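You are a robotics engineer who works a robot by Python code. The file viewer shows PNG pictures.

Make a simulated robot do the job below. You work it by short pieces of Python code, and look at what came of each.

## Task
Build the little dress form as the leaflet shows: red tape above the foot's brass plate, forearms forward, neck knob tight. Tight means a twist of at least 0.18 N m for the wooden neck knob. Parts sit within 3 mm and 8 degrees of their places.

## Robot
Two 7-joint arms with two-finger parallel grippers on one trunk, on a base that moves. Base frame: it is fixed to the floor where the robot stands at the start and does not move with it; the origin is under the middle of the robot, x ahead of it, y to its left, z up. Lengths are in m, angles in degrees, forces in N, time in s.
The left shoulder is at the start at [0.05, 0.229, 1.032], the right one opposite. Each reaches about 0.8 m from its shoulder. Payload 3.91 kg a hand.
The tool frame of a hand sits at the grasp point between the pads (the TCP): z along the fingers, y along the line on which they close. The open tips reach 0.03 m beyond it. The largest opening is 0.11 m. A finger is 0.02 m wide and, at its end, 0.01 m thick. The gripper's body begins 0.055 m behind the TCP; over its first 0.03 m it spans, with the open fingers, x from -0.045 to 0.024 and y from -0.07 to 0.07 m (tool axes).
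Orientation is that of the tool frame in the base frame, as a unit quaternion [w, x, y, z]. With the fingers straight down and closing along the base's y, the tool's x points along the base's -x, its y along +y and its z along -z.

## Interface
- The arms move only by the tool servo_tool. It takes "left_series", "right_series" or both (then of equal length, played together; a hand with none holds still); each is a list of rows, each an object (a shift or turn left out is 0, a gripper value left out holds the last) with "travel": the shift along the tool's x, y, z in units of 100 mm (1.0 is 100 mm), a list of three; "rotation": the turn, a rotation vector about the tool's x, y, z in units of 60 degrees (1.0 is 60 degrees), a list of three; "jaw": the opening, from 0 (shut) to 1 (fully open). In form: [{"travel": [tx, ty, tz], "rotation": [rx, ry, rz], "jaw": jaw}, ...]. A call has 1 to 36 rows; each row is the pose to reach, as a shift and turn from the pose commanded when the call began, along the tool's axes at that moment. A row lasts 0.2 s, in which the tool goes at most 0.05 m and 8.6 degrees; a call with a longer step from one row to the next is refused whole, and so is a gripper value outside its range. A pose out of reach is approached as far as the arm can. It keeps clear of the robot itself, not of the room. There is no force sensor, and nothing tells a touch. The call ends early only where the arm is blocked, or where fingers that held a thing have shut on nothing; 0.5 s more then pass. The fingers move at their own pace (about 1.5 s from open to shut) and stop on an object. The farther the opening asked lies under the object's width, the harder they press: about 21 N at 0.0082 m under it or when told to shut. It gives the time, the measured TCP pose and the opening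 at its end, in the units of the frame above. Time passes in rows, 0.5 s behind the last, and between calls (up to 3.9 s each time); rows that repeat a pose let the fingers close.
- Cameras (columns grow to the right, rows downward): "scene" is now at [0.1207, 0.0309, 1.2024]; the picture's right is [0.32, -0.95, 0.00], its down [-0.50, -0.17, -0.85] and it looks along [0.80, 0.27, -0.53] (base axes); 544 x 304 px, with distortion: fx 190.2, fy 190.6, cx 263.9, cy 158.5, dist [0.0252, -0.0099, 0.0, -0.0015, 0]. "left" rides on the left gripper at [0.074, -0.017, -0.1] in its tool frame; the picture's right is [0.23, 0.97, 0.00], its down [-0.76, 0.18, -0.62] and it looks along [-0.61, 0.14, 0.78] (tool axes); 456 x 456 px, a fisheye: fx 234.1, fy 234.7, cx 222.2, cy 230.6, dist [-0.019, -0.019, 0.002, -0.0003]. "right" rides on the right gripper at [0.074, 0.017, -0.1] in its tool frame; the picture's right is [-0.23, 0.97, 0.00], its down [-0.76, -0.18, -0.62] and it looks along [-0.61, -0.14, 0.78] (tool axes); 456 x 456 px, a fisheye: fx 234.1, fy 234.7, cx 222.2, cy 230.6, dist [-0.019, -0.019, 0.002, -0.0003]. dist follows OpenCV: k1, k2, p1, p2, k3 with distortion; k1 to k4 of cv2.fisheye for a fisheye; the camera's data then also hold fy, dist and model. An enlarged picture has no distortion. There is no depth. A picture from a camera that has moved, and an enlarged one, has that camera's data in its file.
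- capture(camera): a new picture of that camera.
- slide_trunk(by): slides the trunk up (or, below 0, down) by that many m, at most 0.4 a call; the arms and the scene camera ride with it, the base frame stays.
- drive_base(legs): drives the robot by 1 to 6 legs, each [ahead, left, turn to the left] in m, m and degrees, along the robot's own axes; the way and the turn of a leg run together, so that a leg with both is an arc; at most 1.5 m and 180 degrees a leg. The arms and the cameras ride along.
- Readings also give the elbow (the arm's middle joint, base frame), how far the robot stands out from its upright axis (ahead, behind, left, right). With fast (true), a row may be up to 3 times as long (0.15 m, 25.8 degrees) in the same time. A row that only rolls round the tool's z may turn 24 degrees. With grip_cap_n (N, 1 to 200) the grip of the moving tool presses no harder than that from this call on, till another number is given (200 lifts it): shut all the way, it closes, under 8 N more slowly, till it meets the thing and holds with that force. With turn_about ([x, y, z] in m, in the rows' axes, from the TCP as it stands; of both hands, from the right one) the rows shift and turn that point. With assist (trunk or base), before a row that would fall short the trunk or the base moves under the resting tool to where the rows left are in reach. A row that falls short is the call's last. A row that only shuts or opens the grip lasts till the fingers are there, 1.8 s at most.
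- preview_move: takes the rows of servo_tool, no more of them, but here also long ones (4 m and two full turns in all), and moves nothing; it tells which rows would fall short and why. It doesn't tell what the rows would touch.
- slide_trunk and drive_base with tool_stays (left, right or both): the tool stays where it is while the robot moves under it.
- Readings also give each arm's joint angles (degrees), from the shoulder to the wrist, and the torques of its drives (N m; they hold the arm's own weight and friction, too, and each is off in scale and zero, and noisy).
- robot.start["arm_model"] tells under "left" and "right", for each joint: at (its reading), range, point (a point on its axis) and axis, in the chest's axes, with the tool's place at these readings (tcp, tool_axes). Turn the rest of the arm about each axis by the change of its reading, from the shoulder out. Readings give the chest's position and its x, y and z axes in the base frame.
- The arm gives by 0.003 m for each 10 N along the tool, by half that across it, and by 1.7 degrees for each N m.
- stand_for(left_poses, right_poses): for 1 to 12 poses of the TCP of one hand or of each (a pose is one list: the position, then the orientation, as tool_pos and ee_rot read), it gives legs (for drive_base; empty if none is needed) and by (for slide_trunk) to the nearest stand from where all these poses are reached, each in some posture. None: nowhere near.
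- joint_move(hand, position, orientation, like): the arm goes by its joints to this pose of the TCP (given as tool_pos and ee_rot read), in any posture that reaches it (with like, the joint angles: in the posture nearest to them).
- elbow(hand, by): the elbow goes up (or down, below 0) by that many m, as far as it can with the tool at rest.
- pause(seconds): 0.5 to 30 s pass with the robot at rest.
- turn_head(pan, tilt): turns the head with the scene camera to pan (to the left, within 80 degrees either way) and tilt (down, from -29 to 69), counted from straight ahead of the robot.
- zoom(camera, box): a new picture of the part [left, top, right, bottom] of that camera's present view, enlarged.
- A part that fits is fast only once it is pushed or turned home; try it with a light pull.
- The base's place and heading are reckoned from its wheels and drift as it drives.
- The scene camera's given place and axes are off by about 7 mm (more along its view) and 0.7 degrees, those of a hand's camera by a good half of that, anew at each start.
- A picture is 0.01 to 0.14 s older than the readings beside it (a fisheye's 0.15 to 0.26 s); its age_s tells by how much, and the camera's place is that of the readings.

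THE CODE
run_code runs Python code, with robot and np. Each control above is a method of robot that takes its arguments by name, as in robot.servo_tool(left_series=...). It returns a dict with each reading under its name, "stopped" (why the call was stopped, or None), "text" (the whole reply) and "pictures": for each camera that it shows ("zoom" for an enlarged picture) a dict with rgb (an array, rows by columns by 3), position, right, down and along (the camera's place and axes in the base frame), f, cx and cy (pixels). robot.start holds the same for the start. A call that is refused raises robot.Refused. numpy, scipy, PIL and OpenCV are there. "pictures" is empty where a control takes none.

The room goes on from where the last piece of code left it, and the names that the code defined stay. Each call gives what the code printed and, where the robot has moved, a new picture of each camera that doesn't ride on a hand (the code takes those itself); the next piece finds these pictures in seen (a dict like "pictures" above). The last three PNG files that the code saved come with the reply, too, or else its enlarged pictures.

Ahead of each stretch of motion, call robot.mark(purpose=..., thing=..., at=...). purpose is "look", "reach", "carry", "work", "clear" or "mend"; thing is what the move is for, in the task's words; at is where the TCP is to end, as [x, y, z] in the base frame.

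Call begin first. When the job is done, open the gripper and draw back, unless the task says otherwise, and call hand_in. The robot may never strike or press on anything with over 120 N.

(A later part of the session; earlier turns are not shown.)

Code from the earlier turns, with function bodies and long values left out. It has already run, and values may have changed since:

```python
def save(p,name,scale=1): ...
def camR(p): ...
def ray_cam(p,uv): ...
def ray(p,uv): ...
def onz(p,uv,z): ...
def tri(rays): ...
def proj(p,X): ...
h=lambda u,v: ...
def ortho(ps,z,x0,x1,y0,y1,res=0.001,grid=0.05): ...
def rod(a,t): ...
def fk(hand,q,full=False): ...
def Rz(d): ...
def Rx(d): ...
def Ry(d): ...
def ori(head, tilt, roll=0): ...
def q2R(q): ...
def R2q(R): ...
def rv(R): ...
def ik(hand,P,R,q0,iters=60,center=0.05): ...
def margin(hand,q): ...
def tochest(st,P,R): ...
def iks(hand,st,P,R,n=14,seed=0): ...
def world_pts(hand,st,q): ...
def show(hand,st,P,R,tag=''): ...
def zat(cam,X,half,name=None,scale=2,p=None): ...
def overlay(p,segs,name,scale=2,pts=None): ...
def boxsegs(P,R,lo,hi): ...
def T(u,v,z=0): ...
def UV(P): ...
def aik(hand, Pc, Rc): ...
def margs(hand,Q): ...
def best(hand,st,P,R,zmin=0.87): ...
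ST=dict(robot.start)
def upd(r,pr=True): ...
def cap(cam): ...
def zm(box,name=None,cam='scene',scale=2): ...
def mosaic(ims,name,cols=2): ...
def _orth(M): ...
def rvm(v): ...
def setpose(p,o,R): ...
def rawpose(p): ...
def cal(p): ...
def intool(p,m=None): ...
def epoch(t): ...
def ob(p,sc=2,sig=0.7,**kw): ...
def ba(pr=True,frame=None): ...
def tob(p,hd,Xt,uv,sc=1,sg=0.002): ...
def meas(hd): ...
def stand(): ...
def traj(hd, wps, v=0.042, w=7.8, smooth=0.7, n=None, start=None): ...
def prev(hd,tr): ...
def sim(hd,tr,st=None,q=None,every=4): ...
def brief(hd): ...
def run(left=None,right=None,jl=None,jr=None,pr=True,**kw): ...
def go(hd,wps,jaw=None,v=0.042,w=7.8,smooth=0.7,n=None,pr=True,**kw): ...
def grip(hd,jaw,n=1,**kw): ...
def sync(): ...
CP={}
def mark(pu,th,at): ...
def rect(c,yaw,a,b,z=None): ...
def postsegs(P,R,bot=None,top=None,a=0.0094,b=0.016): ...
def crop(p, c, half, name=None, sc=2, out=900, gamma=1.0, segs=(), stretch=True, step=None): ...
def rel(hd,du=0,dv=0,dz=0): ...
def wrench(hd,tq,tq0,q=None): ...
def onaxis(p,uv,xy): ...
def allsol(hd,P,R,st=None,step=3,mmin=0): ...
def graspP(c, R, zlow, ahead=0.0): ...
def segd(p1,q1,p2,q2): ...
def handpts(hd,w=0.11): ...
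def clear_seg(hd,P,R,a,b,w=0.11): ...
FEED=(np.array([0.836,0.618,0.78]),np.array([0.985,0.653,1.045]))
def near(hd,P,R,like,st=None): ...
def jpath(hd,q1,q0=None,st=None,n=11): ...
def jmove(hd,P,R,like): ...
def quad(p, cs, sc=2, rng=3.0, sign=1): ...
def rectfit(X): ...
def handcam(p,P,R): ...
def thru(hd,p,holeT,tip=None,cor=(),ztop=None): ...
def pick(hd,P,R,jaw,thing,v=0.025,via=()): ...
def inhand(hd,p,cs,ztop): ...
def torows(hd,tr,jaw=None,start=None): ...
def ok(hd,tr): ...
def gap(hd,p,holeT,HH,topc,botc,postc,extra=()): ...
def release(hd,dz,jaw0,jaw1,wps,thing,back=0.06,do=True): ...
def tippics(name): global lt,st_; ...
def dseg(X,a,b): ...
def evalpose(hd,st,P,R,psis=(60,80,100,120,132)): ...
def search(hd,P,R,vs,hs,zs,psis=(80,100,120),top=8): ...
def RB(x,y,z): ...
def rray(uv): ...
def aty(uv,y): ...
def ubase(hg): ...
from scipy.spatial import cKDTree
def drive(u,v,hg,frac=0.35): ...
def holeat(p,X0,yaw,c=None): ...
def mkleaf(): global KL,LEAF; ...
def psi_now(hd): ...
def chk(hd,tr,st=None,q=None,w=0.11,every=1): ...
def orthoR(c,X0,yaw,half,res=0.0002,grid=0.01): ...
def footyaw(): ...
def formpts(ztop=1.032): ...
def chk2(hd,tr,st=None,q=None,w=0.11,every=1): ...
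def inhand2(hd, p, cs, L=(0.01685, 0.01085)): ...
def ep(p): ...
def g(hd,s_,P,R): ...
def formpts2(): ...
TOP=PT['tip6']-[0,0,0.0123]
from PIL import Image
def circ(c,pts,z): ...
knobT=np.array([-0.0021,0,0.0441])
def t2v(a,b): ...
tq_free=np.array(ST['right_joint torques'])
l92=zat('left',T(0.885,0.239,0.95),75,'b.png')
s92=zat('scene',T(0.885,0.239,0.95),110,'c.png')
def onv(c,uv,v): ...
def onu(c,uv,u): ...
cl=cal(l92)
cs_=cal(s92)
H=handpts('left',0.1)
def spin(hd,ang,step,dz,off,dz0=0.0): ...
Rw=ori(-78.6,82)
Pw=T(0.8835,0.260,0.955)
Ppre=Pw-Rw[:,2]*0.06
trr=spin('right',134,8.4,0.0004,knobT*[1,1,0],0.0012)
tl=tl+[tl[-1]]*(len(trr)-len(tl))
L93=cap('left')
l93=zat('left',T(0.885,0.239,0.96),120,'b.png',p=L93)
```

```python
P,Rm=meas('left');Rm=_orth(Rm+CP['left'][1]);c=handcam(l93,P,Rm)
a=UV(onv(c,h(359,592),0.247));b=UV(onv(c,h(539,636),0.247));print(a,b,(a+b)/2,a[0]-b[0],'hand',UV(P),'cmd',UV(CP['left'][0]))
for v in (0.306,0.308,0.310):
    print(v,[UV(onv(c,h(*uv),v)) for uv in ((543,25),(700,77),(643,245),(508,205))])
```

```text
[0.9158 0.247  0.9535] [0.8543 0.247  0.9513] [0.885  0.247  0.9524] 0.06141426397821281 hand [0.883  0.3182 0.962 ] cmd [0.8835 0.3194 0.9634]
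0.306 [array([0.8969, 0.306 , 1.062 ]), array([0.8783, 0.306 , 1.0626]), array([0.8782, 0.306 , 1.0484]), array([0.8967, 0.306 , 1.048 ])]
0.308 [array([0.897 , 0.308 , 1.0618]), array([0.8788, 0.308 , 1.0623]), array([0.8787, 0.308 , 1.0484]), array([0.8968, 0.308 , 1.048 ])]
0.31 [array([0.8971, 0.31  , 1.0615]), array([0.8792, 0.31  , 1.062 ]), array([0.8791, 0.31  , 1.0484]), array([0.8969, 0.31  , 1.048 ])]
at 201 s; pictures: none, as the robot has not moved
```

```python
Pw=T(0.8852,0.260,0.9555)
tl=traj('left',[(Pw,Rw,0.012)],smooth=0)
trr=spin('right',150,8.4,0.0002,knobT*[1,1,0],0.0)
n=len(tl);jl=list(np.linspace(0.095,0.08,n))+list(np.linspace(0.078,0.054,8))+[0.054]*(len(trr)-n-8)
tl=tl+[tl[-1]]*(len(trr)-len(tl));print(len(tl),len(trr),len(jl));ok('right',trr)
mark('work','neck knob',trr[-1][0])
r=run(left=tl,right=trr,jl=jl)
s94=zat('scene',TOP+[0,0,0.015],20,'c.png');s94w=zat('scene',T(0.885,0.27,0.98),100,'b.png')
print(ST['text'])
```

```text
18 18 18
right 18 rows: every row is in reach
t 205.2 left P [0.8164 0.4281 0.9565] err mm [ 0.1 -1.7  1. ] rot [ 0.11 -0.35  0.32] w 0.0666
   q [55.6, 35.7, -64.1, 92.4, 134.6, -40.5, 106.8] elb [0.5353, 0.7904, 0.9651] chest [0.3346, 0.3554, 1.1069]
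   tq [14.41, 0.14, 8.18, 3.18, 0.94, -0.18, 0.04]
t 205.2 right P [0.8201 0.4081 1.1619] err mm [-2.   0.5  1.4] rot [0.08 0.08 0.3 ] w 0.0265
   q [139.0, 2.4, -128.1, 62.8, -32.3, 90.4, 141.3] elb [0.6278, 0.1754, 1.3326] chest [0.3346, 0.3554, 1.1069]
   tq [10.81, 3.46, 0.9, -3.51, -0.02, -0.13, 0.12]
t: 205.2
left_tool_pos: [0.8164, 0.4281, 0.9565]
left_ee_rot: [0.412, 0.584, -0.478, 0.51]
left_grip_width: 0.0666
left_joint angles: [55.6, 35.7, -64.1, 92.4, 134.6, -40.5, 106.8]
left_joint torques: [14.41, 0.14, 8.18, 3.18, 0.94, -0.18, 0.04]
left_elbow: [0.5353, 0.7904, 0.9651]
right_tool_pos: [0.8201, 0.4081, 1.1619]
right_ee_rot: [0.0, 0.715, -0.699, -0.001]
right_grip_width: 0.0265
right_joint angles: [139.0, 2.4, -128.1, 62.8, -32.3, 90.4, 141.3]
right_joint torques: [10.81, 3.46, 0.9, -3.51, -0.02, -0.13, 0.12]
right_elbow: [0.6278, 0.1754, 1.3326]
left joints allow a turn about the tool's z of: [290.0, -80.0]
right joints allow a turn about the tool's z of: [40.0, -330.0]
trunk travel left (down, up): [-0.328, 0.175]
robot x, y, heading: [0.3331, 0.3559, 9.8]
stands out: [0.548, 0.295, 0.468, 0.299]
chest position: [0.3346, 0.3554, 1.1069]
chest axes: [[0.9859, 0.1672, 0.0002], [-0.1672, 0.9859, 0.0], [-0.0002, 0.0, 1.0]]
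head pan, tilt: [-8.0, 36.0]
at 205 s; pictures: scene, c.png, b.png
```

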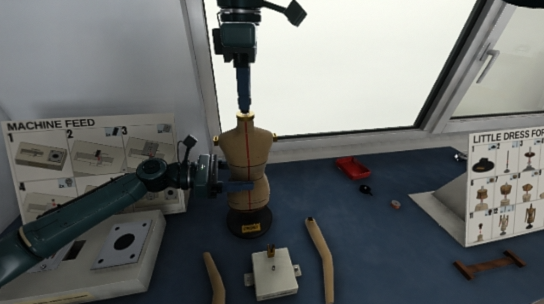

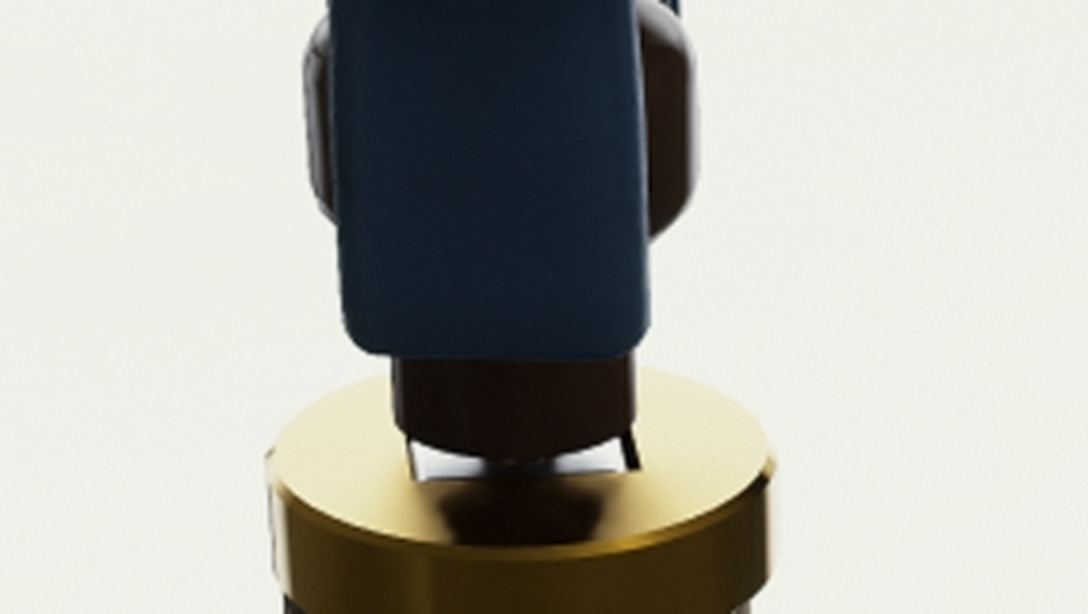

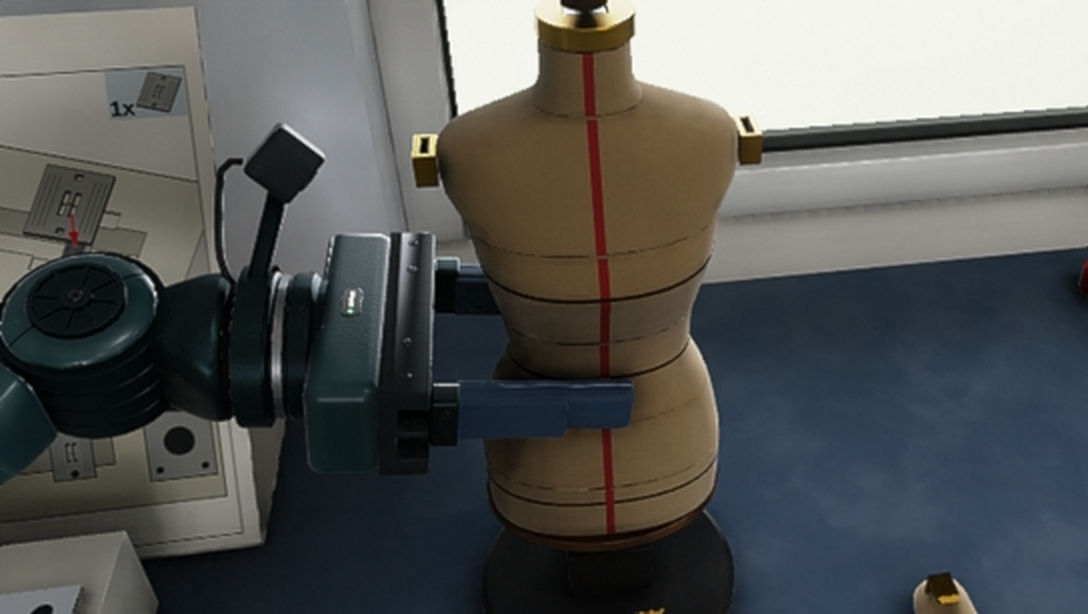

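```python
P0,R0_=CP['right'];A=P0+R0_@(knobT*[1,1,0]);print(UV(A))
def stroke(back,fwd,A,zup=0.0,press=0.0008,step=23.5,jo=0.037):
    P0,R0_=CP['right'];A=np.array([A[0],A[1],P0[2]+zup])
    tr=[(P0,R0_)];jw=[jo];a0=0
    if np.linalg.norm(A-P0)>1e-6: a0=-8;tr.append((A,Rz(8)@R0_));jw.append(jo)
    n=int(np.ceil((back+a0)/23.8))
    for a in np.linspace(a0,-back,n+1)[1:]: tr.append((A,Rz(-a)@R0_));jw.append(jo)
    tr.append(tr[-1]);jw.append(0.014)
    B=A-[0,0,press];a0=-back
    if press and fwd: a0=-back+8;tr.append((B,Rz(-a0)@R0_));jw.append(0.014)
    if fwd:
        n=int(np.ceil((fwd-back-a0)/step))
        for a in np.linspace(a0,fwd-back,n+1)[1:]: tr.append((B,Rz(-a)@R0_));jw.append(0.014)
    return tr,jw
tr,jw=stroke(290,290,A,zup=0.0008);print(len(tr));ok('right',tr)
mark('work','neck knob',tr[-1][0])
r=run(right=tr,jr=jw)
s95=zat('scene',TOP+[0,0,0.015],20,'c.png');r95=zat('right',TOP+[0,0,0.02],55,'a.png')
brief('left')
```

```text
[0.8868 0.2391 1.1605]
28
right 28 rows: every row is in reach
t 212.0 right P [0.8205 0.4104 1.1618] err mm [-1.5  0.7  1.3] rot [ 0.08  0.24 -0.03] w 0.0265
   q [139.6, 1.5, -129.6, 62.7, -30.7, 89.7, 140.8] elb [0.6284, 0.1803, 1.3356] chest [0.3348, 0.3553, 1.107]
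   tq [11.57, 5.25, 1.15, -5.14, -0.32, 0.19, -0.05]
t 212.0 left P [0.8159 0.4281 0.9569] err mm [-0.4 -1.7  1.4] rot [-0.01 -0.35  0.2 ] w 0.0666
   q [55.6, 35.5, -64.0, 92.2, 134.7, -40.9, 106.5] elb [0.5369, 0.7892, 0.9674] chest [0.3348, 0.3553, 1.107]
   tq [14.69, 0.97, 7.38, 3.19, 0.87, -0.43, 0.25]
at 212 s; pictures: scene, c.png, a.png
```

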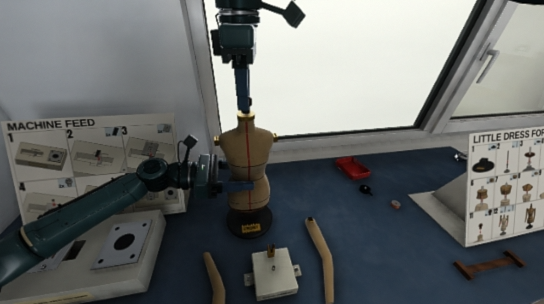

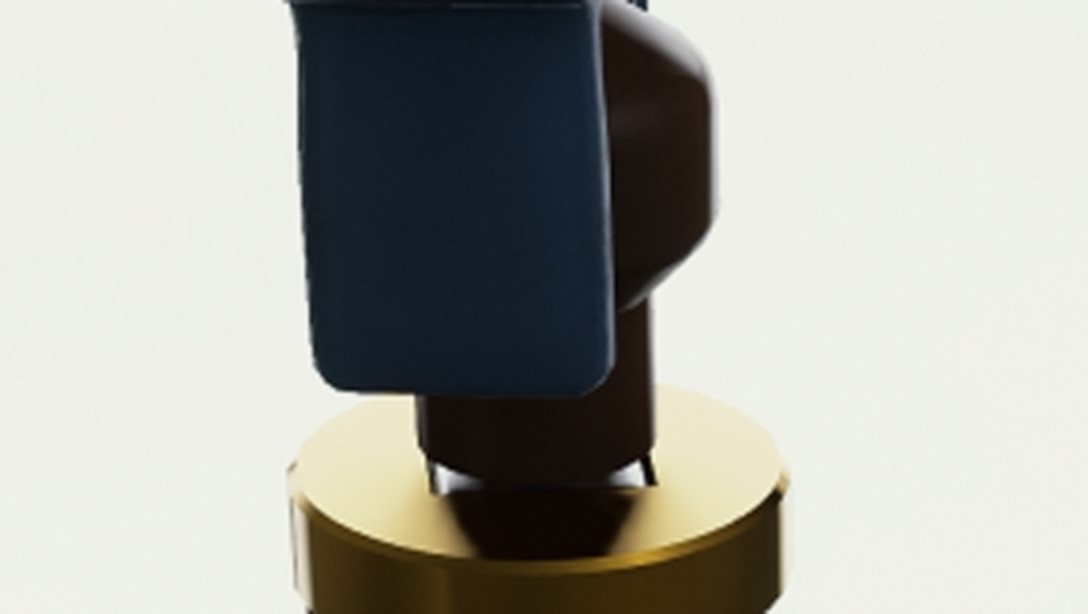

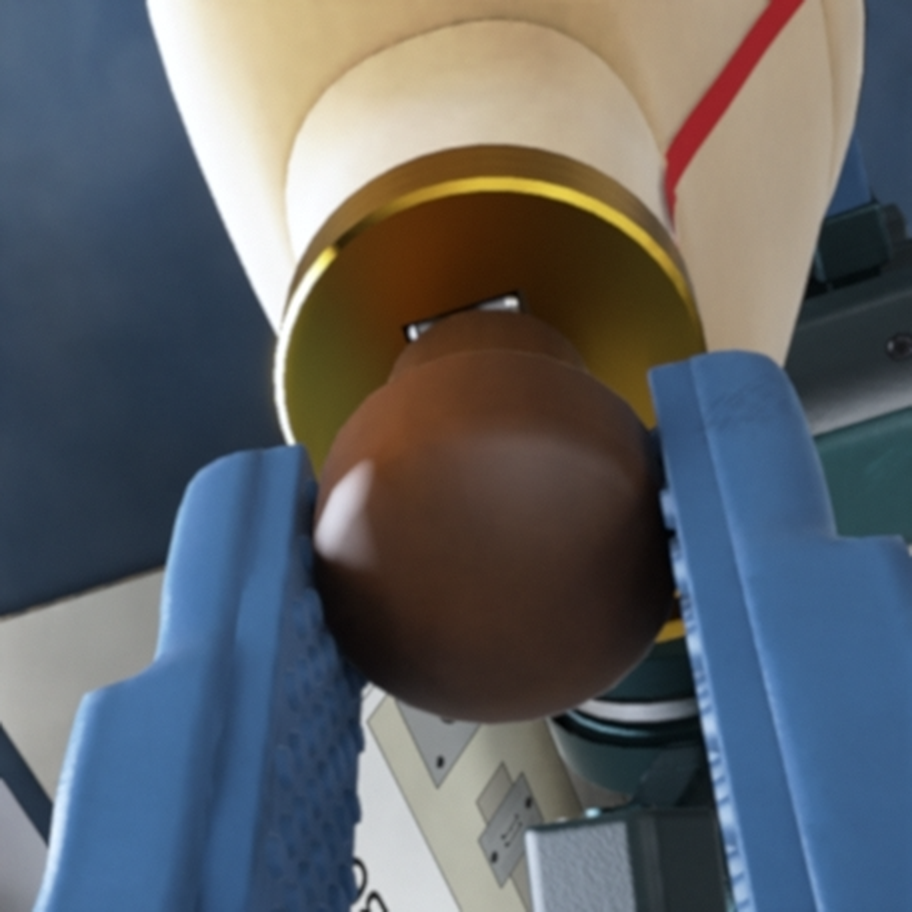

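```python
def knobin(p,pts):
    P,Rm=meas('right');Rm=_orth(Rm+CP['right'][1]);c=handcam(p,P,Rm);best=None
    for z in np.arange(P[2]-0.05,P[2]-0.035,0.001):
        a=circ(c,pts,z);print(round(z,4),round(a[1]*1000,2),(Rm.T@(a[0]-P)*1000).round(1),UV(a[0]))
knobin(r95,[(388,381),(405,348),(440,320),(488,309),(535,319),(570,345),(588,372)])
print(wrench('right',np.array(ST['right_joint torques']),np.array([10.81,3.46,0.9,-3.51,-0.02,-0.13,0.12])))
```

```text
1.1118 9.44 [-1.9 -0.8 50. ] [0.8864 0.2419 1.1118]
1.1128 9.38 [-1.4 -0.7 49. ] [0.8863 0.2414 1.1128]
1.1138 9.32 [-0.9 -0.6 48. ] [0.8861 0.2409 1.1138]
1.1148 9.25 [-0.3 -0.5 47. ] [0.8859 0.2404 1.1148]
1.1158 9.19 [ 0.2 -0.4 46. ] [0.8857 0.2399 1.1158]
1.1168 9.12 [ 0.7 -0.3 45. ] [0.8855 0.2394 1.1168]
1.1178 9.06 [ 1.3 -0.2 44. ] [0.8853 0.2389 1.1178]
1.1188 8.99 [ 1.8 -0.1 43. ] [0.8851 0.2384 1.1188]
1.1198 8.93 [ 2.3  0.  42. ] [0.8849 0.2379 1.1198]
1.1208 8.86 [ 2.9  0.1 41. ] [0.8847 0.2374 1.1208]
1.1218 8.8 [ 3.4  0.2 40. ] [0.8845 0.2369 1.1218]
1.1228 8.74 [ 3.9  0.3 39. ] [0.8844 0.2364 1.1228]
1.1238 8.67 [ 4.4  0.4 38. ] [0.8842 0.2359 1.1238]
1.1248 8.61 [ 5.   0.5 37. ] [0.884  0.2354 1.1248]
1.1258 8.54 [ 5.5  0.6 36. ] [0.8838 0.2349 1.1258]
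1.1268 8.48 [ 6.   0.7 35. ] [0.8836 0.2343 1.1268]
[-0.0875 -2.1434  3.7807]
at 212 s; pictures: none, as the robot has not moved
```

```python
A=CP['right'][0]+T(-1.3,-0.2,0)/1000
tr,jw=stroke(290,290,A,zup=0.0004);ok('right',tr)
mark('work','neck knob',tr[-1][0])
r=run(right=tr,jr=jw)
s96=zat('scene',TOP+[0,0,0.015],20,'c.png');r96=zat('right',TOP+[0,0,0.02],55,'a.png')
brief('left')
```

```text
right 28 rows: every row is in reach
t 219.1 right P [0.8207 0.4103 1.1597] err mm [-0.1  1.1 -0.4] rot [ 0.08  0.24 -0.03] w 0.0265
   q [139.4, 1.8, -129.0, 63.1, -31.3, 89.6, 141.3] elb [0.6282, 0.1785, 1.3343] chest [0.3348, 0.3554, 1.1065]
   tq [12.46, 4.04, 1.91, -5.22, -0.11, 0.07, 0.04]
t 219.1 left P [0.8154 0.4287 0.9559] err mm [-0.9 -1.1  0.4] rot [-0.07 -0.3   0.14] w 0.0666
   q [55.6, 35.6, -64.0, 92.2, 134.7, -40.9, 106.6] elb [0.535, 0.7889, 0.9647] chest [0.3348, 0.3554, 1.1065]
   tq [14.84, 0.42, 6.95, 3.04, 0.75, -0.28, 0.25]
at 219 s; pictures: scene, c.png, a.png
```

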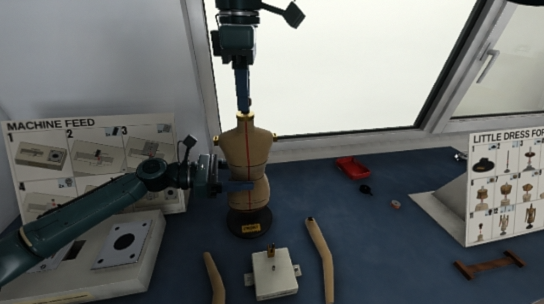

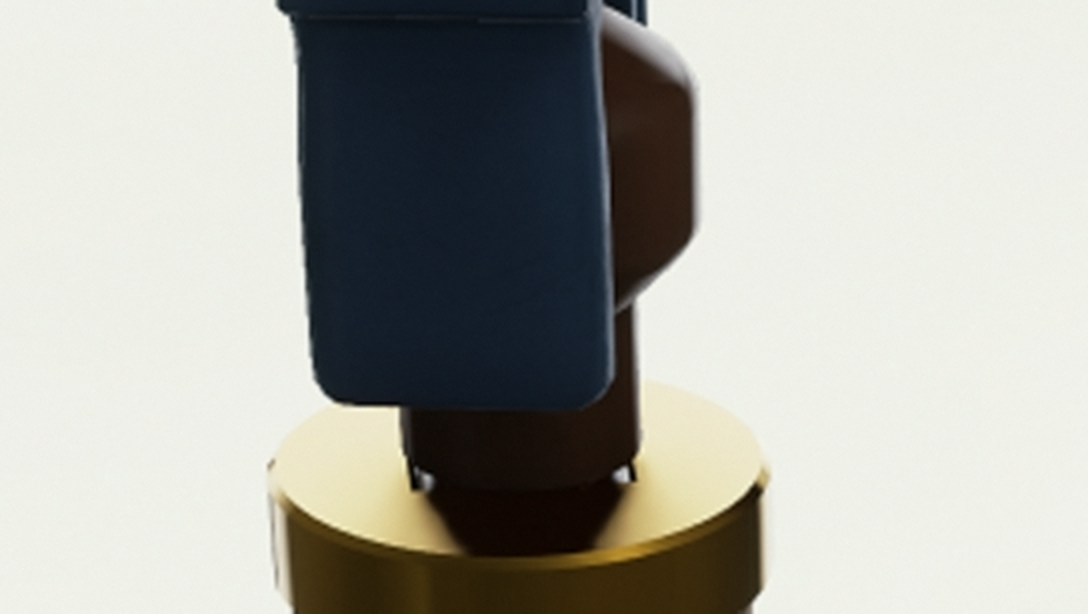

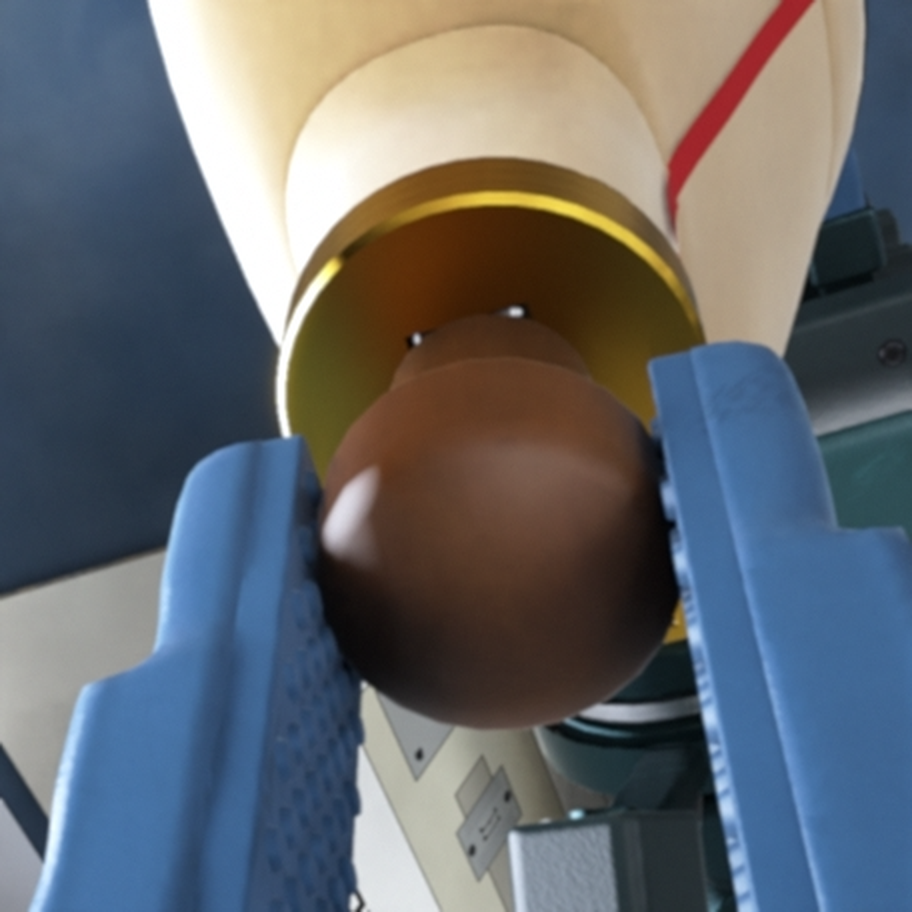

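```python
def tqavg(n=8):
    a=[robot.capture(camera='scene') for _ in range(n)]
    R_=np.array([x['right_joint torques'] for x in a]);L_=np.array([x['left_joint torques'] for x in a]);return R_.mean(0),R_.std(0),L_.mean(0)
print(tqavg())
A=CP['right'][0]+T(-0.4,-0.3,0)/1000
tr,jw=stroke(290,172,A,zup=0.0004,press=0.0008);ok('right',tr)
mark('work','neck knob',tr[-1][0])
r=run(right=tr,jr=jw)
s97=zat('scene',TOP+[0,0,0.015],20,'c.png');r97=zat('right',TOP+[0,0,0.02],55,'a.png')
print(tqavg())
```

```text
Traceback (most recent call last):
  File "code158", line 4, in <module>
    print(tqavg())
          ~~~~~^^
  File "code158", line 3, in tqavg
    R_=np.array([x['right_joint torques'] for x in a]);L_=np.array([x['left_joint torques'] for x in a]);return R_.mean(0),R_.std(0),L_.mean(0)
                 ~^^^^^^^^^^^^^^^^^^^^^^^
KeyError: 'right_joint torques'
at 219 s; pictures: none, as the robot has not moved
```

```python
A=CP['right'][0]+T(-0.4,-0.3,0)/1000
tr,jw=stroke(290,172,A,zup=0.0004,press=0.0008);ok('right',tr)
mark('work','neck knob',tr[-1][0])
r=run(right=tr,jr=jw)
s97=zat('scene',TOP+[0,0,0.015],20,'c.png');r97=zat('right',TOP+[0,0,0.02],55,'a.png');brief('left')
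```

```text
right 23 rows: every row is in reach
t 225.0 right P [0.822  0.4099 1.1589] err mm [ 1.5  1.  -0.8] rot [-0.    0.47 -0.29] w 0.0264
   q [133.1, 5.8, -116.6, 63.0, -43.0, 94.3, 29.4] elb [0.6524, 0.1626, 1.3136] chest [0.3351, 0.3553, 1.1073]
   tq [13.41, 3.83, 2.99, -5.27, -0.27, -0.19, 0.06]
t 225.0 left P [0.8162 0.4293 0.9557] err mm [-0.1 -0.5  0.2] rot [-0.22  0.02  0.4 ] w 0.0666
   q [55.5, 35.5, -63.9, 92.0, 134.9, -41.0, 106.6] elb [0.535, 0.7889, 0.9647] chest [0.3351, 0.3553, 1.1073]
   tq [13.45, 0.06, 7.04, 3.69, 0.81, -0.74, -0.09]
at 225 s; pictures: scene, c.png, a.png
```

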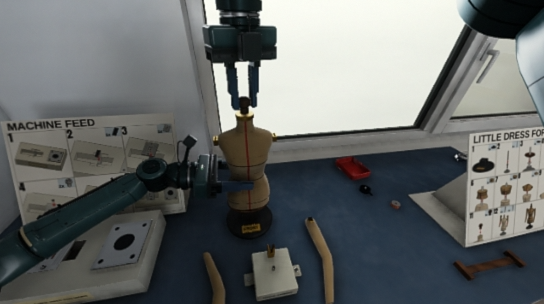

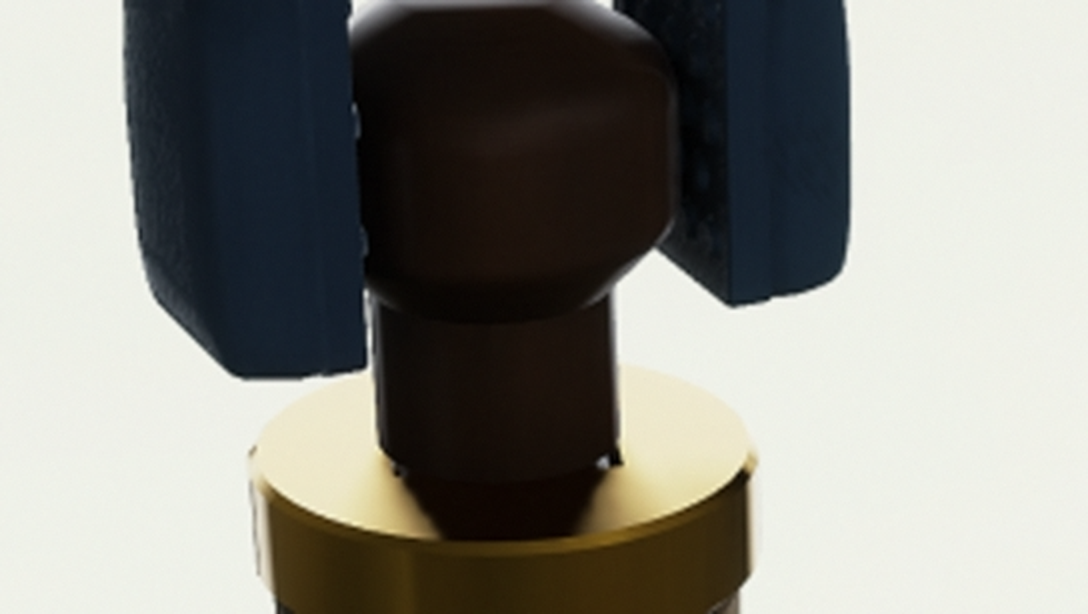

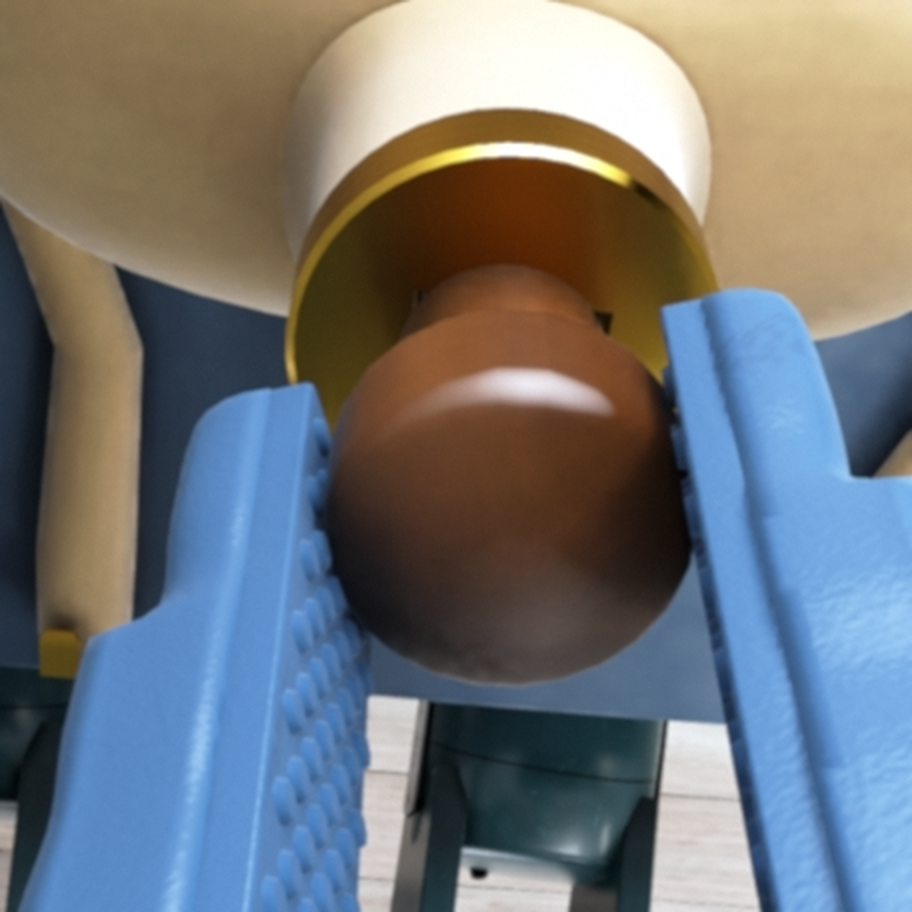

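```python
def nudge(a):
    P0,R0_=CP['right'];n=int(np.ceil(a/8));tr=[(P0,Rz(-a*i/n)@R0_) for i in range(1,n+1)]
    run(right=tr);return ST['right_joint torques'][6]
mark('work','neck knob',CP['right'][0])
for i in range(7):
    t=nudge(16);print('   left tq',ST['left_joint torques'])
    if abs(t)>0.16: break
s98=zat('scene',TOP+[0,0,0.005],24,'c.png');s98w=zat('scene',T(0.885,0.239,0.95),110,'b.png')
```

```text
t 225.8 right P [0.821  0.4099 1.1588] err mm [ 0.5  1.  -0.9] rot [ 0.01 -0.11 -0.26] w 0.0264
   q [134.5, 5.3, -118.9, 63.6, -41.1, 93.0, 44.6] elb [0.6457, 0.1653, 1.3175] chest [0.335, 0.3555, 1.1073]
   tq [14.09, 5.22, 2.76, -5.08, -0.58, -0.15, 0.17]
   left tq [13.92, -0.13, 6.98, 3.59, 0.65, -0.53, 0.05]
at 226 s; pictures: scene, c.png, b.png
```

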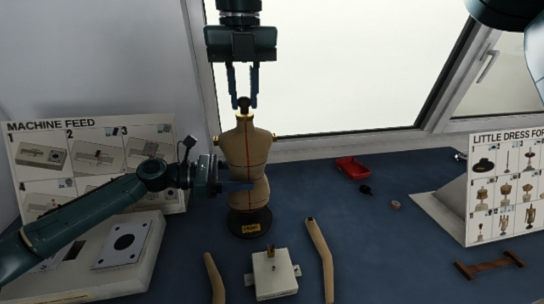

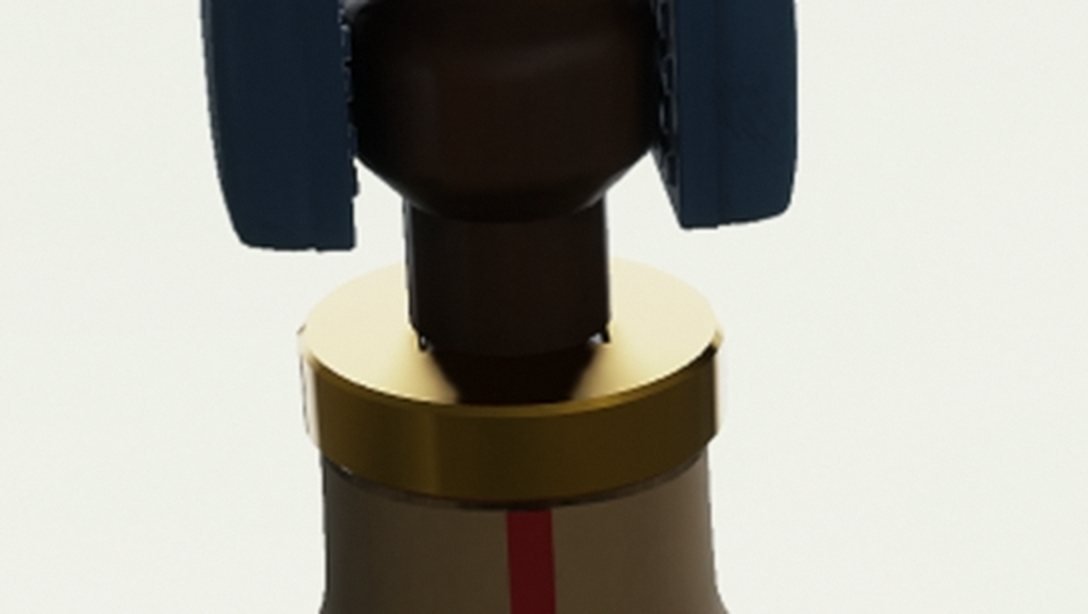

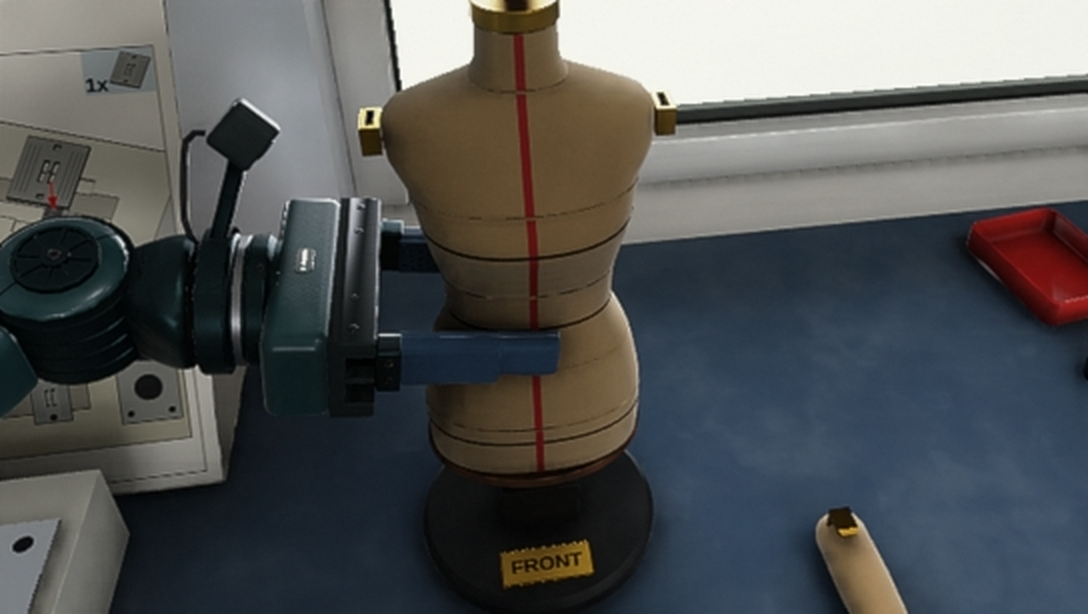

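```python
for i in range(6):
    t=nudge(10);print('   left tq',ST['left_joint torques'])
    if abs(t)>0.27: break
s99=zat('scene',TOP+[0,0,0.005],24,'c.png');s99w=zat('scene',T(0.885,0.239,0.95),110,'b.png')
```

```text
t 226.7 right P [0.8211 0.4095 1.1576] err mm [ 0.6  0.6 -2.1] rot [-0.01  0.23 -0.25] w 0.0264
   q [135.1, 4.9, -120.4, 63.4, -39.6, 92.6, 53.8] elb [0.6467, 0.1661, 1.3203] chest [0.3351, 0.3554, 1.1074]
   tq [14.5, 4.51, 2.47, -5.86, -0.23, -0.18, 0.11]
   left tq [14.64, 0.48, 6.56, 3.43, 0.72, -0.6, 0.14]
t 227.4 right P [0.8213 0.41   1.1576] err mm [ 0.8  1.1 -2.1] rot [ 0.    0.   -0.11] w 0.0264
   q [135.9, 4.3, -122.0, 63.3, -38.3, 91.9, 63.1] elb [0.6432, 0.167, 1.3216] chest [0.3349, 0.3554, 1.1074]
   tq [13.31, 4.29, 2.01, -4.84, -0.42, -0.41, 0.12]
   left tq [13.69, 0.24, 7.0, 3.7, 0.73, -0.62, 0.0]
t 228.1 right P [0.8211 0.4107 1.1589] err mm [ 0.6  1.8 -0.8] rot [-0.1   0.13  0.32] w 0.0264
   q [136.6, 3.8, -123.5, 63.2, -36.8, 91.5, 71.8] elb [0.6393, 0.1733, 1.3252] chest [0.3351, 0.3554, 1.1073]
   tq [13.88, 4.48, 2.19, -6.02, -0.26, -0.13, 0.1]
   left tq [14.07, -0.07, 6.67, 3.53, 0.78, -0.64, 0.04]
t 229.0 right P [0.821  0.4093 1.1593] err mm [ 0.5  0.4 -0.4] rot [-0.11  0.03  0.18] w 0.0264
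   q [138.3, 2.8, -126.6, 63.6, -33.8, 90.2, 80.6] elb [0.632, 0.1769, 1.3342] chest [0.3342, 0.3552, 1.1072]
   tq [13.91, 5.67, 2.36, -5.43, -0.31, -0.23, 0.03]
   left tq [13.98, 0.08, 7.01, 3.17, 0.74, -0.4, 0.13]
t 229.7 right P [0.8206 0.409  1.1586] err mm [ 0.1  0.1 -1.1] rot [0.15 0.07 0.28] w 0.0264
   q [137.8, 3.3, -125.6, 63.6, -34.7, 90.6, 91.0] elb [0.6358, 0.1708, 1.3287] chest [0.3342, 0.3552, 1.1069]
   tq [14.13, 4.22, 2.46, -5.79, -0.16, -0.13, 0.08]
   left tq [13.5, -0.02, 7.58, 2.9, 0.88, -0.44, 0.07]
t 230.5 right P [0.8216 0.4106 1.1596] err mm [ 1.1  1.7 -0.1] rot [ 0.29  0.37 -0.39] w 0.0264
   q [138.4, 2.7, -127.3, 63.2, -32.9, 90.2, 100.3] elb [0.6322, 0.1752, 1.3308] chest [0.3343, 0.3551, 1.1069]
   tq [13.85, 5.75, 2.23, -5.39, -0.48, -0.18, 0.04]
   left tq [14.52, 0.55, 6.78, 3.26, 0.72, -0.52, 0.13]
at 230 s; pictures: scene, c.png, b.png
```

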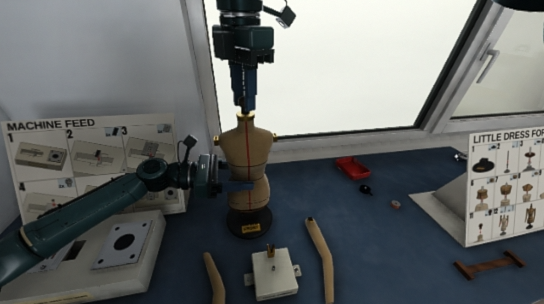

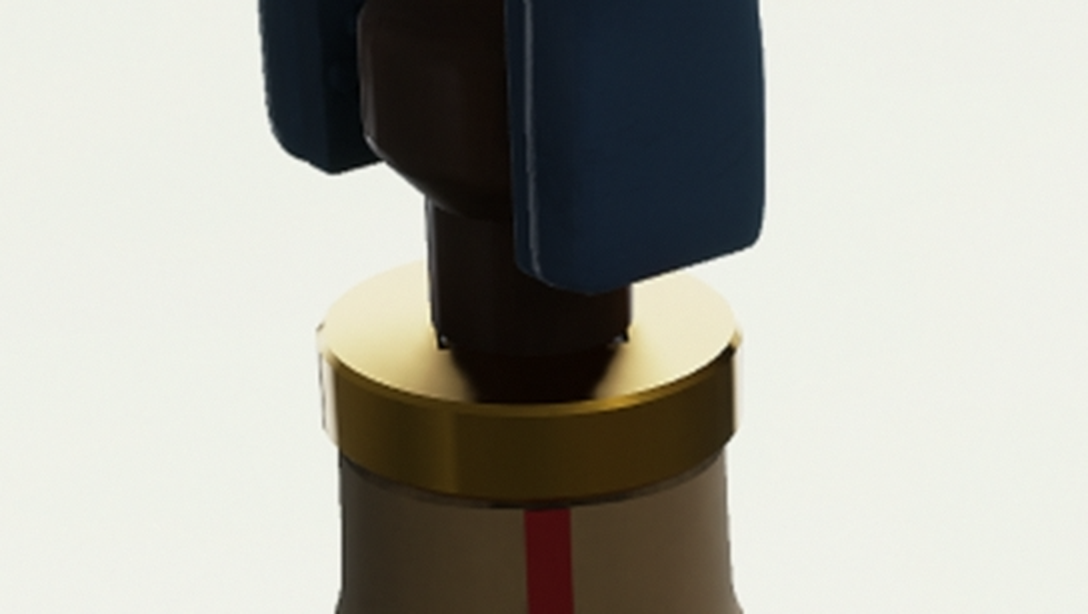

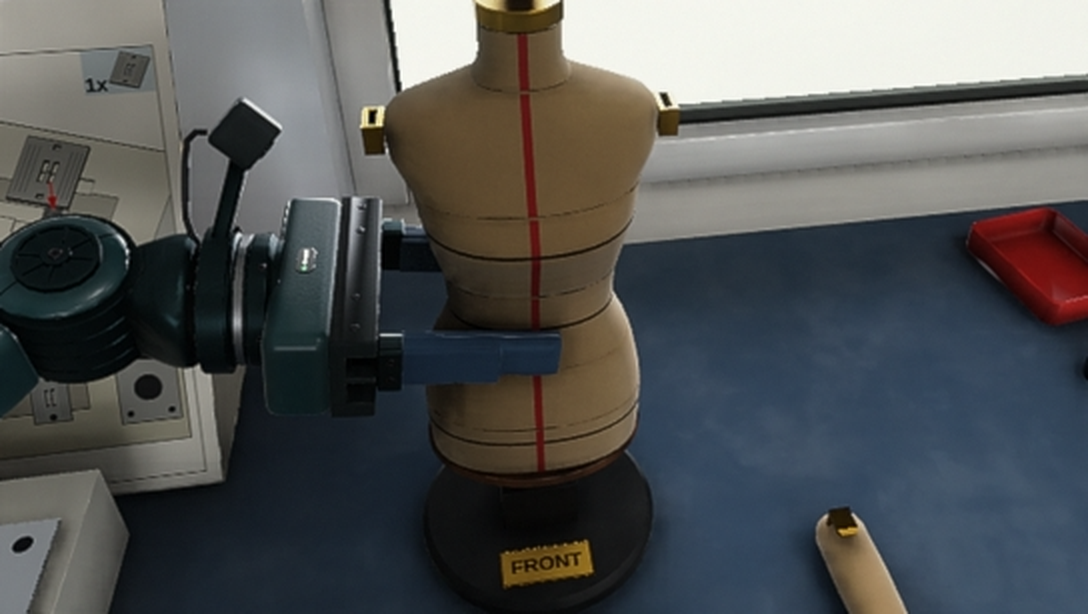

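```python
def nudge(a,dz=0.0):
    P0,R0_=CP['right'];n=int(np.ceil(a/8));tr=[(P0-[0,0,dz*i/n],Rz(-a*i/n)@R0_) for i in range(1,n+1)]
    run(right=tr);return ST['right_joint torques'][6]
for i in range(3):
    t=nudge(20,0.001 if i==0 else 0);print('   left tq',ST['left_joint torques'])
    if abs(t)>0.22: break
s100=zat('scene',TOP+[0,0,0.005],20,'c.png');r100=zat('right',TOP+[0,0,0.01],30,'a.png')
```

```text
t 231.4 right P [0.8213 0.4109 1.1595] err mm [0.8 2.  0.8] rot [ 0.03  0.25 -0.25] w 0.0264
   q [138.4, 2.6, -127.3, 63.4, -33.2, 90.1, 120.5] elb [0.6339, 0.1763, 1.3322] chest [0.3329, 0.3548, 1.1091]
   tq [12.95, 3.87, 1.79, -4.92, -0.14, -0.1, 0.07]
   left tq [14.0, 0.72, 7.1, 3.17, 0.84, -0.49, 0.08]
t 232.3 right P [0.8203 0.4096 1.159 ] err mm [-0.2  0.7  0.3] rot [-0.01  0.32 -0.08] w 0.0264
   q [138.6, 2.3, -127.9, 63.2, -32.5, 89.9, 140.0] elb [0.6327, 0.1756, 1.3334] chest [0.333, 0.3548, 1.1089]
   tq [11.8, 4.01, 1.62, -5.28, -0.3, -0.06, 0.12]
   left tq [14.01, 0.06, 7.13, 2.96, 0.81, -0.35, 0.2]
t 233.4 right P [0.8199 0.4093 1.1589] err mm [-0.6  0.4  0.2] rot [-0.09 -0.07 -0.15] w 0.0264
   q [140.4, 1.0, -131.5, 63.4, -29.1, 88.7, 158.3] elb [0.6252, 0.1806, 1.3398] chest [0.3329, 0.3549, 1.1089]
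   tq [12.25, 4.42, 1.88, -5.01, -0.37, -0.1, 0.05]
   left tq [13.78, 0.09, 7.33, 2.84, 0.77, -0.18, 0.21]
at 233 s; pictures: scene, c.png, a.png
```

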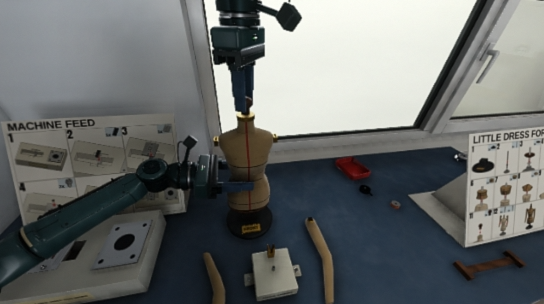

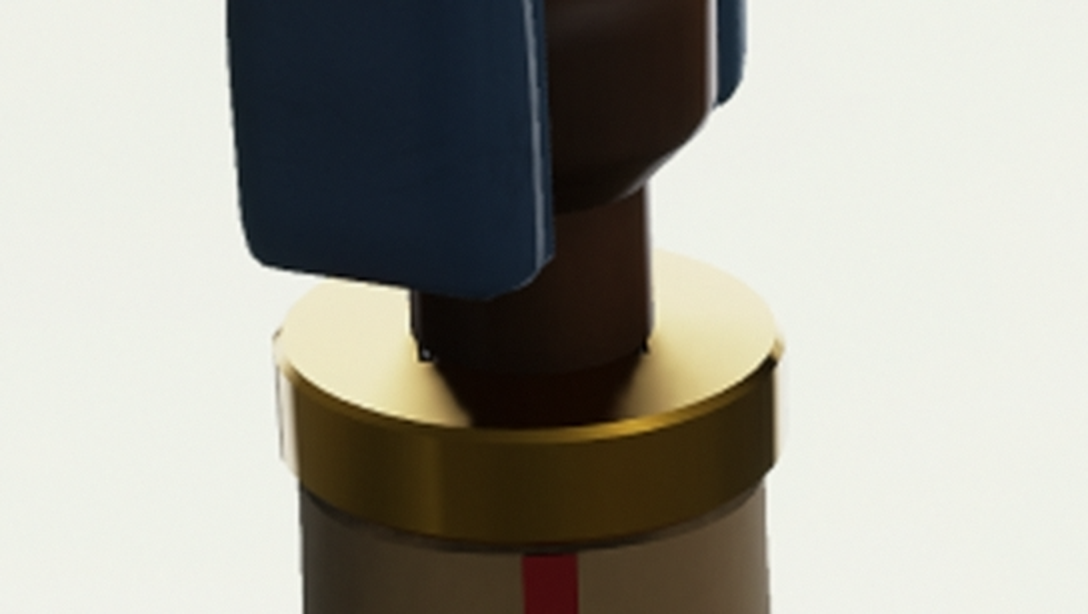

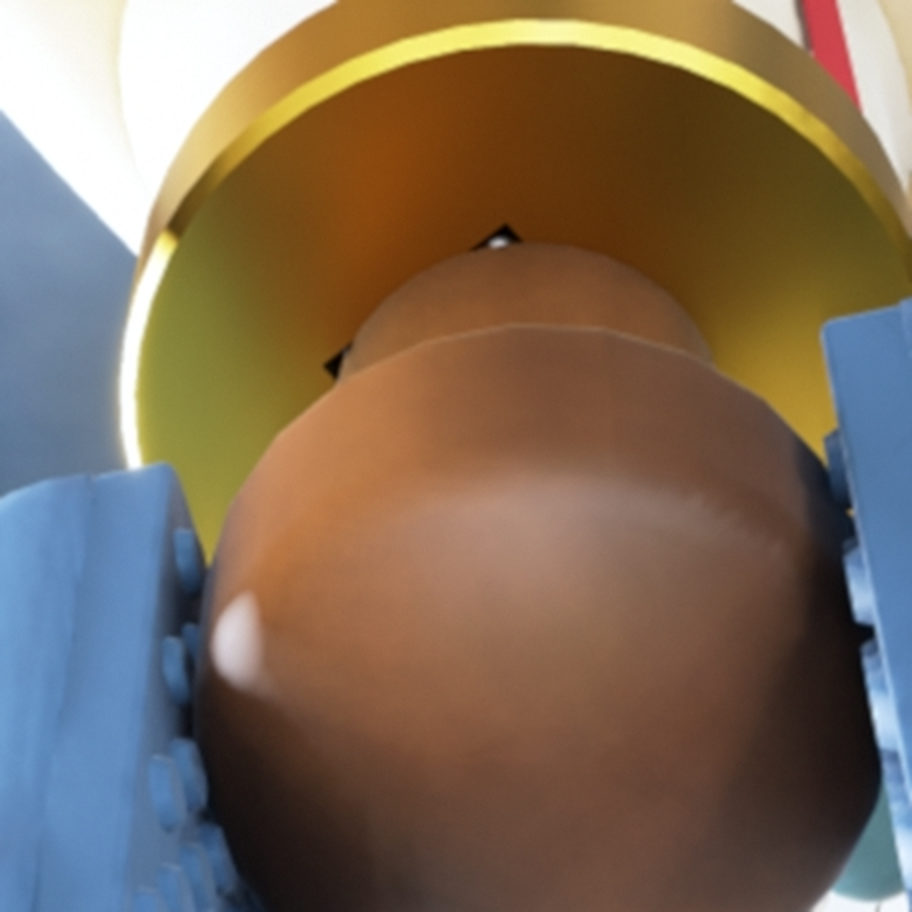

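```python
A=CP['right'][0]
tr,jw=stroke(188,16,A,zup=0.0,press=0.0004);ok('right',tr)
mark('work','neck knob',tr[-1][0])
r=run(right=tr,jr=jw);t=ST['right_joint torques'][6]
ims=[zat('right',TOP+[0,0,0.02],40)]
for i in range(4):
    if abs(t)>0.22: break
    t=nudge(16);print('   left tq',ST['left_joint torques']);ims.append(zat('right',TOP+[0,0,0.02],40))
s101=zat('scene',TOP+[0,0,0.005],20,'c.png')
Image.fromarray(np.hstack([i_['rgb'] for i_ in ims])).save('a.png')
```

```text
right 12 rows: every row is in reach
t 237.1 right P [0.8204 0.4089 1.1577] err mm [-0.1  0.  -0.6] rot [-0.22  0.13 -0.07] w 0.0265
   q [125.1, 8.6, -101.5, 63.5, -56.4, 100.7, -0.8] elb [0.6763, 0.1531, 1.283] chest [0.3334, 0.355, 1.1076]
   tq [13.09, 3.45, 3.96, -3.04, 0.07, -0.29, -0.01]
t 237.9 right P [0.8206 0.4085 1.1576] err mm [ 0.1 -0.4 -0.7] rot [-0.05  0.1  -0.07] w 0.0265
   q [126.0, 8.5, -103.3, 63.4, -54.8, 99.9, 14.6] elb [0.6747, 0.1528, 1.2855] chest [0.3335, 0.355, 1.1076]
   tq [13.71, 2.96, 3.72, -3.21, 0.08, -0.23, 0.07]
   left tq [14.58, 0.12, 6.98, 3.15, 0.71, -0.28, 0.17]
t 238.6 right P [0.8204 0.4086 1.1576] err mm [-0.1 -0.3 -0.7] rot [-0.07  0.22 -0.12] w 0.0265
   q [127.9, 8.0, -106.8, 63.6, -51.8, 98.1, 29.3] elb [0.6717, 0.1583, 1.2919] chest [0.3334, 0.3534, 1.1066]
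   tq [13.55, 3.16, 3.24, -3.37, 0.01, -0.12, 0.04]
   left tq [14.28, -0.13, 7.04, 3.16, 0.65, -0.24, 0.2]
t 239.3 right P [0.8203 0.4086 1.1575] err mm [-0.2 -0.3 -0.8] rot [ 0.    0.   -0.09] w 0.0265
   q [129.1, 7.8, -108.8, 63.9, -50.2, 97.0, 44.8] elb [0.6689, 0.1549, 1.2976] chest [0.3334, 0.3534, 1.1066]
   tq [13.41, 3.08, 3.5, -3.68, 0.09, -0.02, 0.1]
   left tq [14.84, 0.24, 6.91, 3.13, 0.77, -0.29, 0.22]
t 240.0 right P [0.8207 0.4097 1.1574] err mm [ 0.2  0.8 -0.9] rot [ 0.11  0.23 -0.2 ] w 0.0265
   q [130.1, 7.3, -111.0, 63.6, -48.2, 96.2, 59.9] elb [0.6629, 0.1573, 1.3026] chest [0.3335, 0.3534, 1.1066]
   tq [13.72, 3.2, 3.09, -3.84, -0.12, -0.2, 0.05]
   left tq [14.49, 0.0, 6.72, 3.3, 0.8, -0.39, 0.12]
at 240 s; pictures: scene, c.png
```

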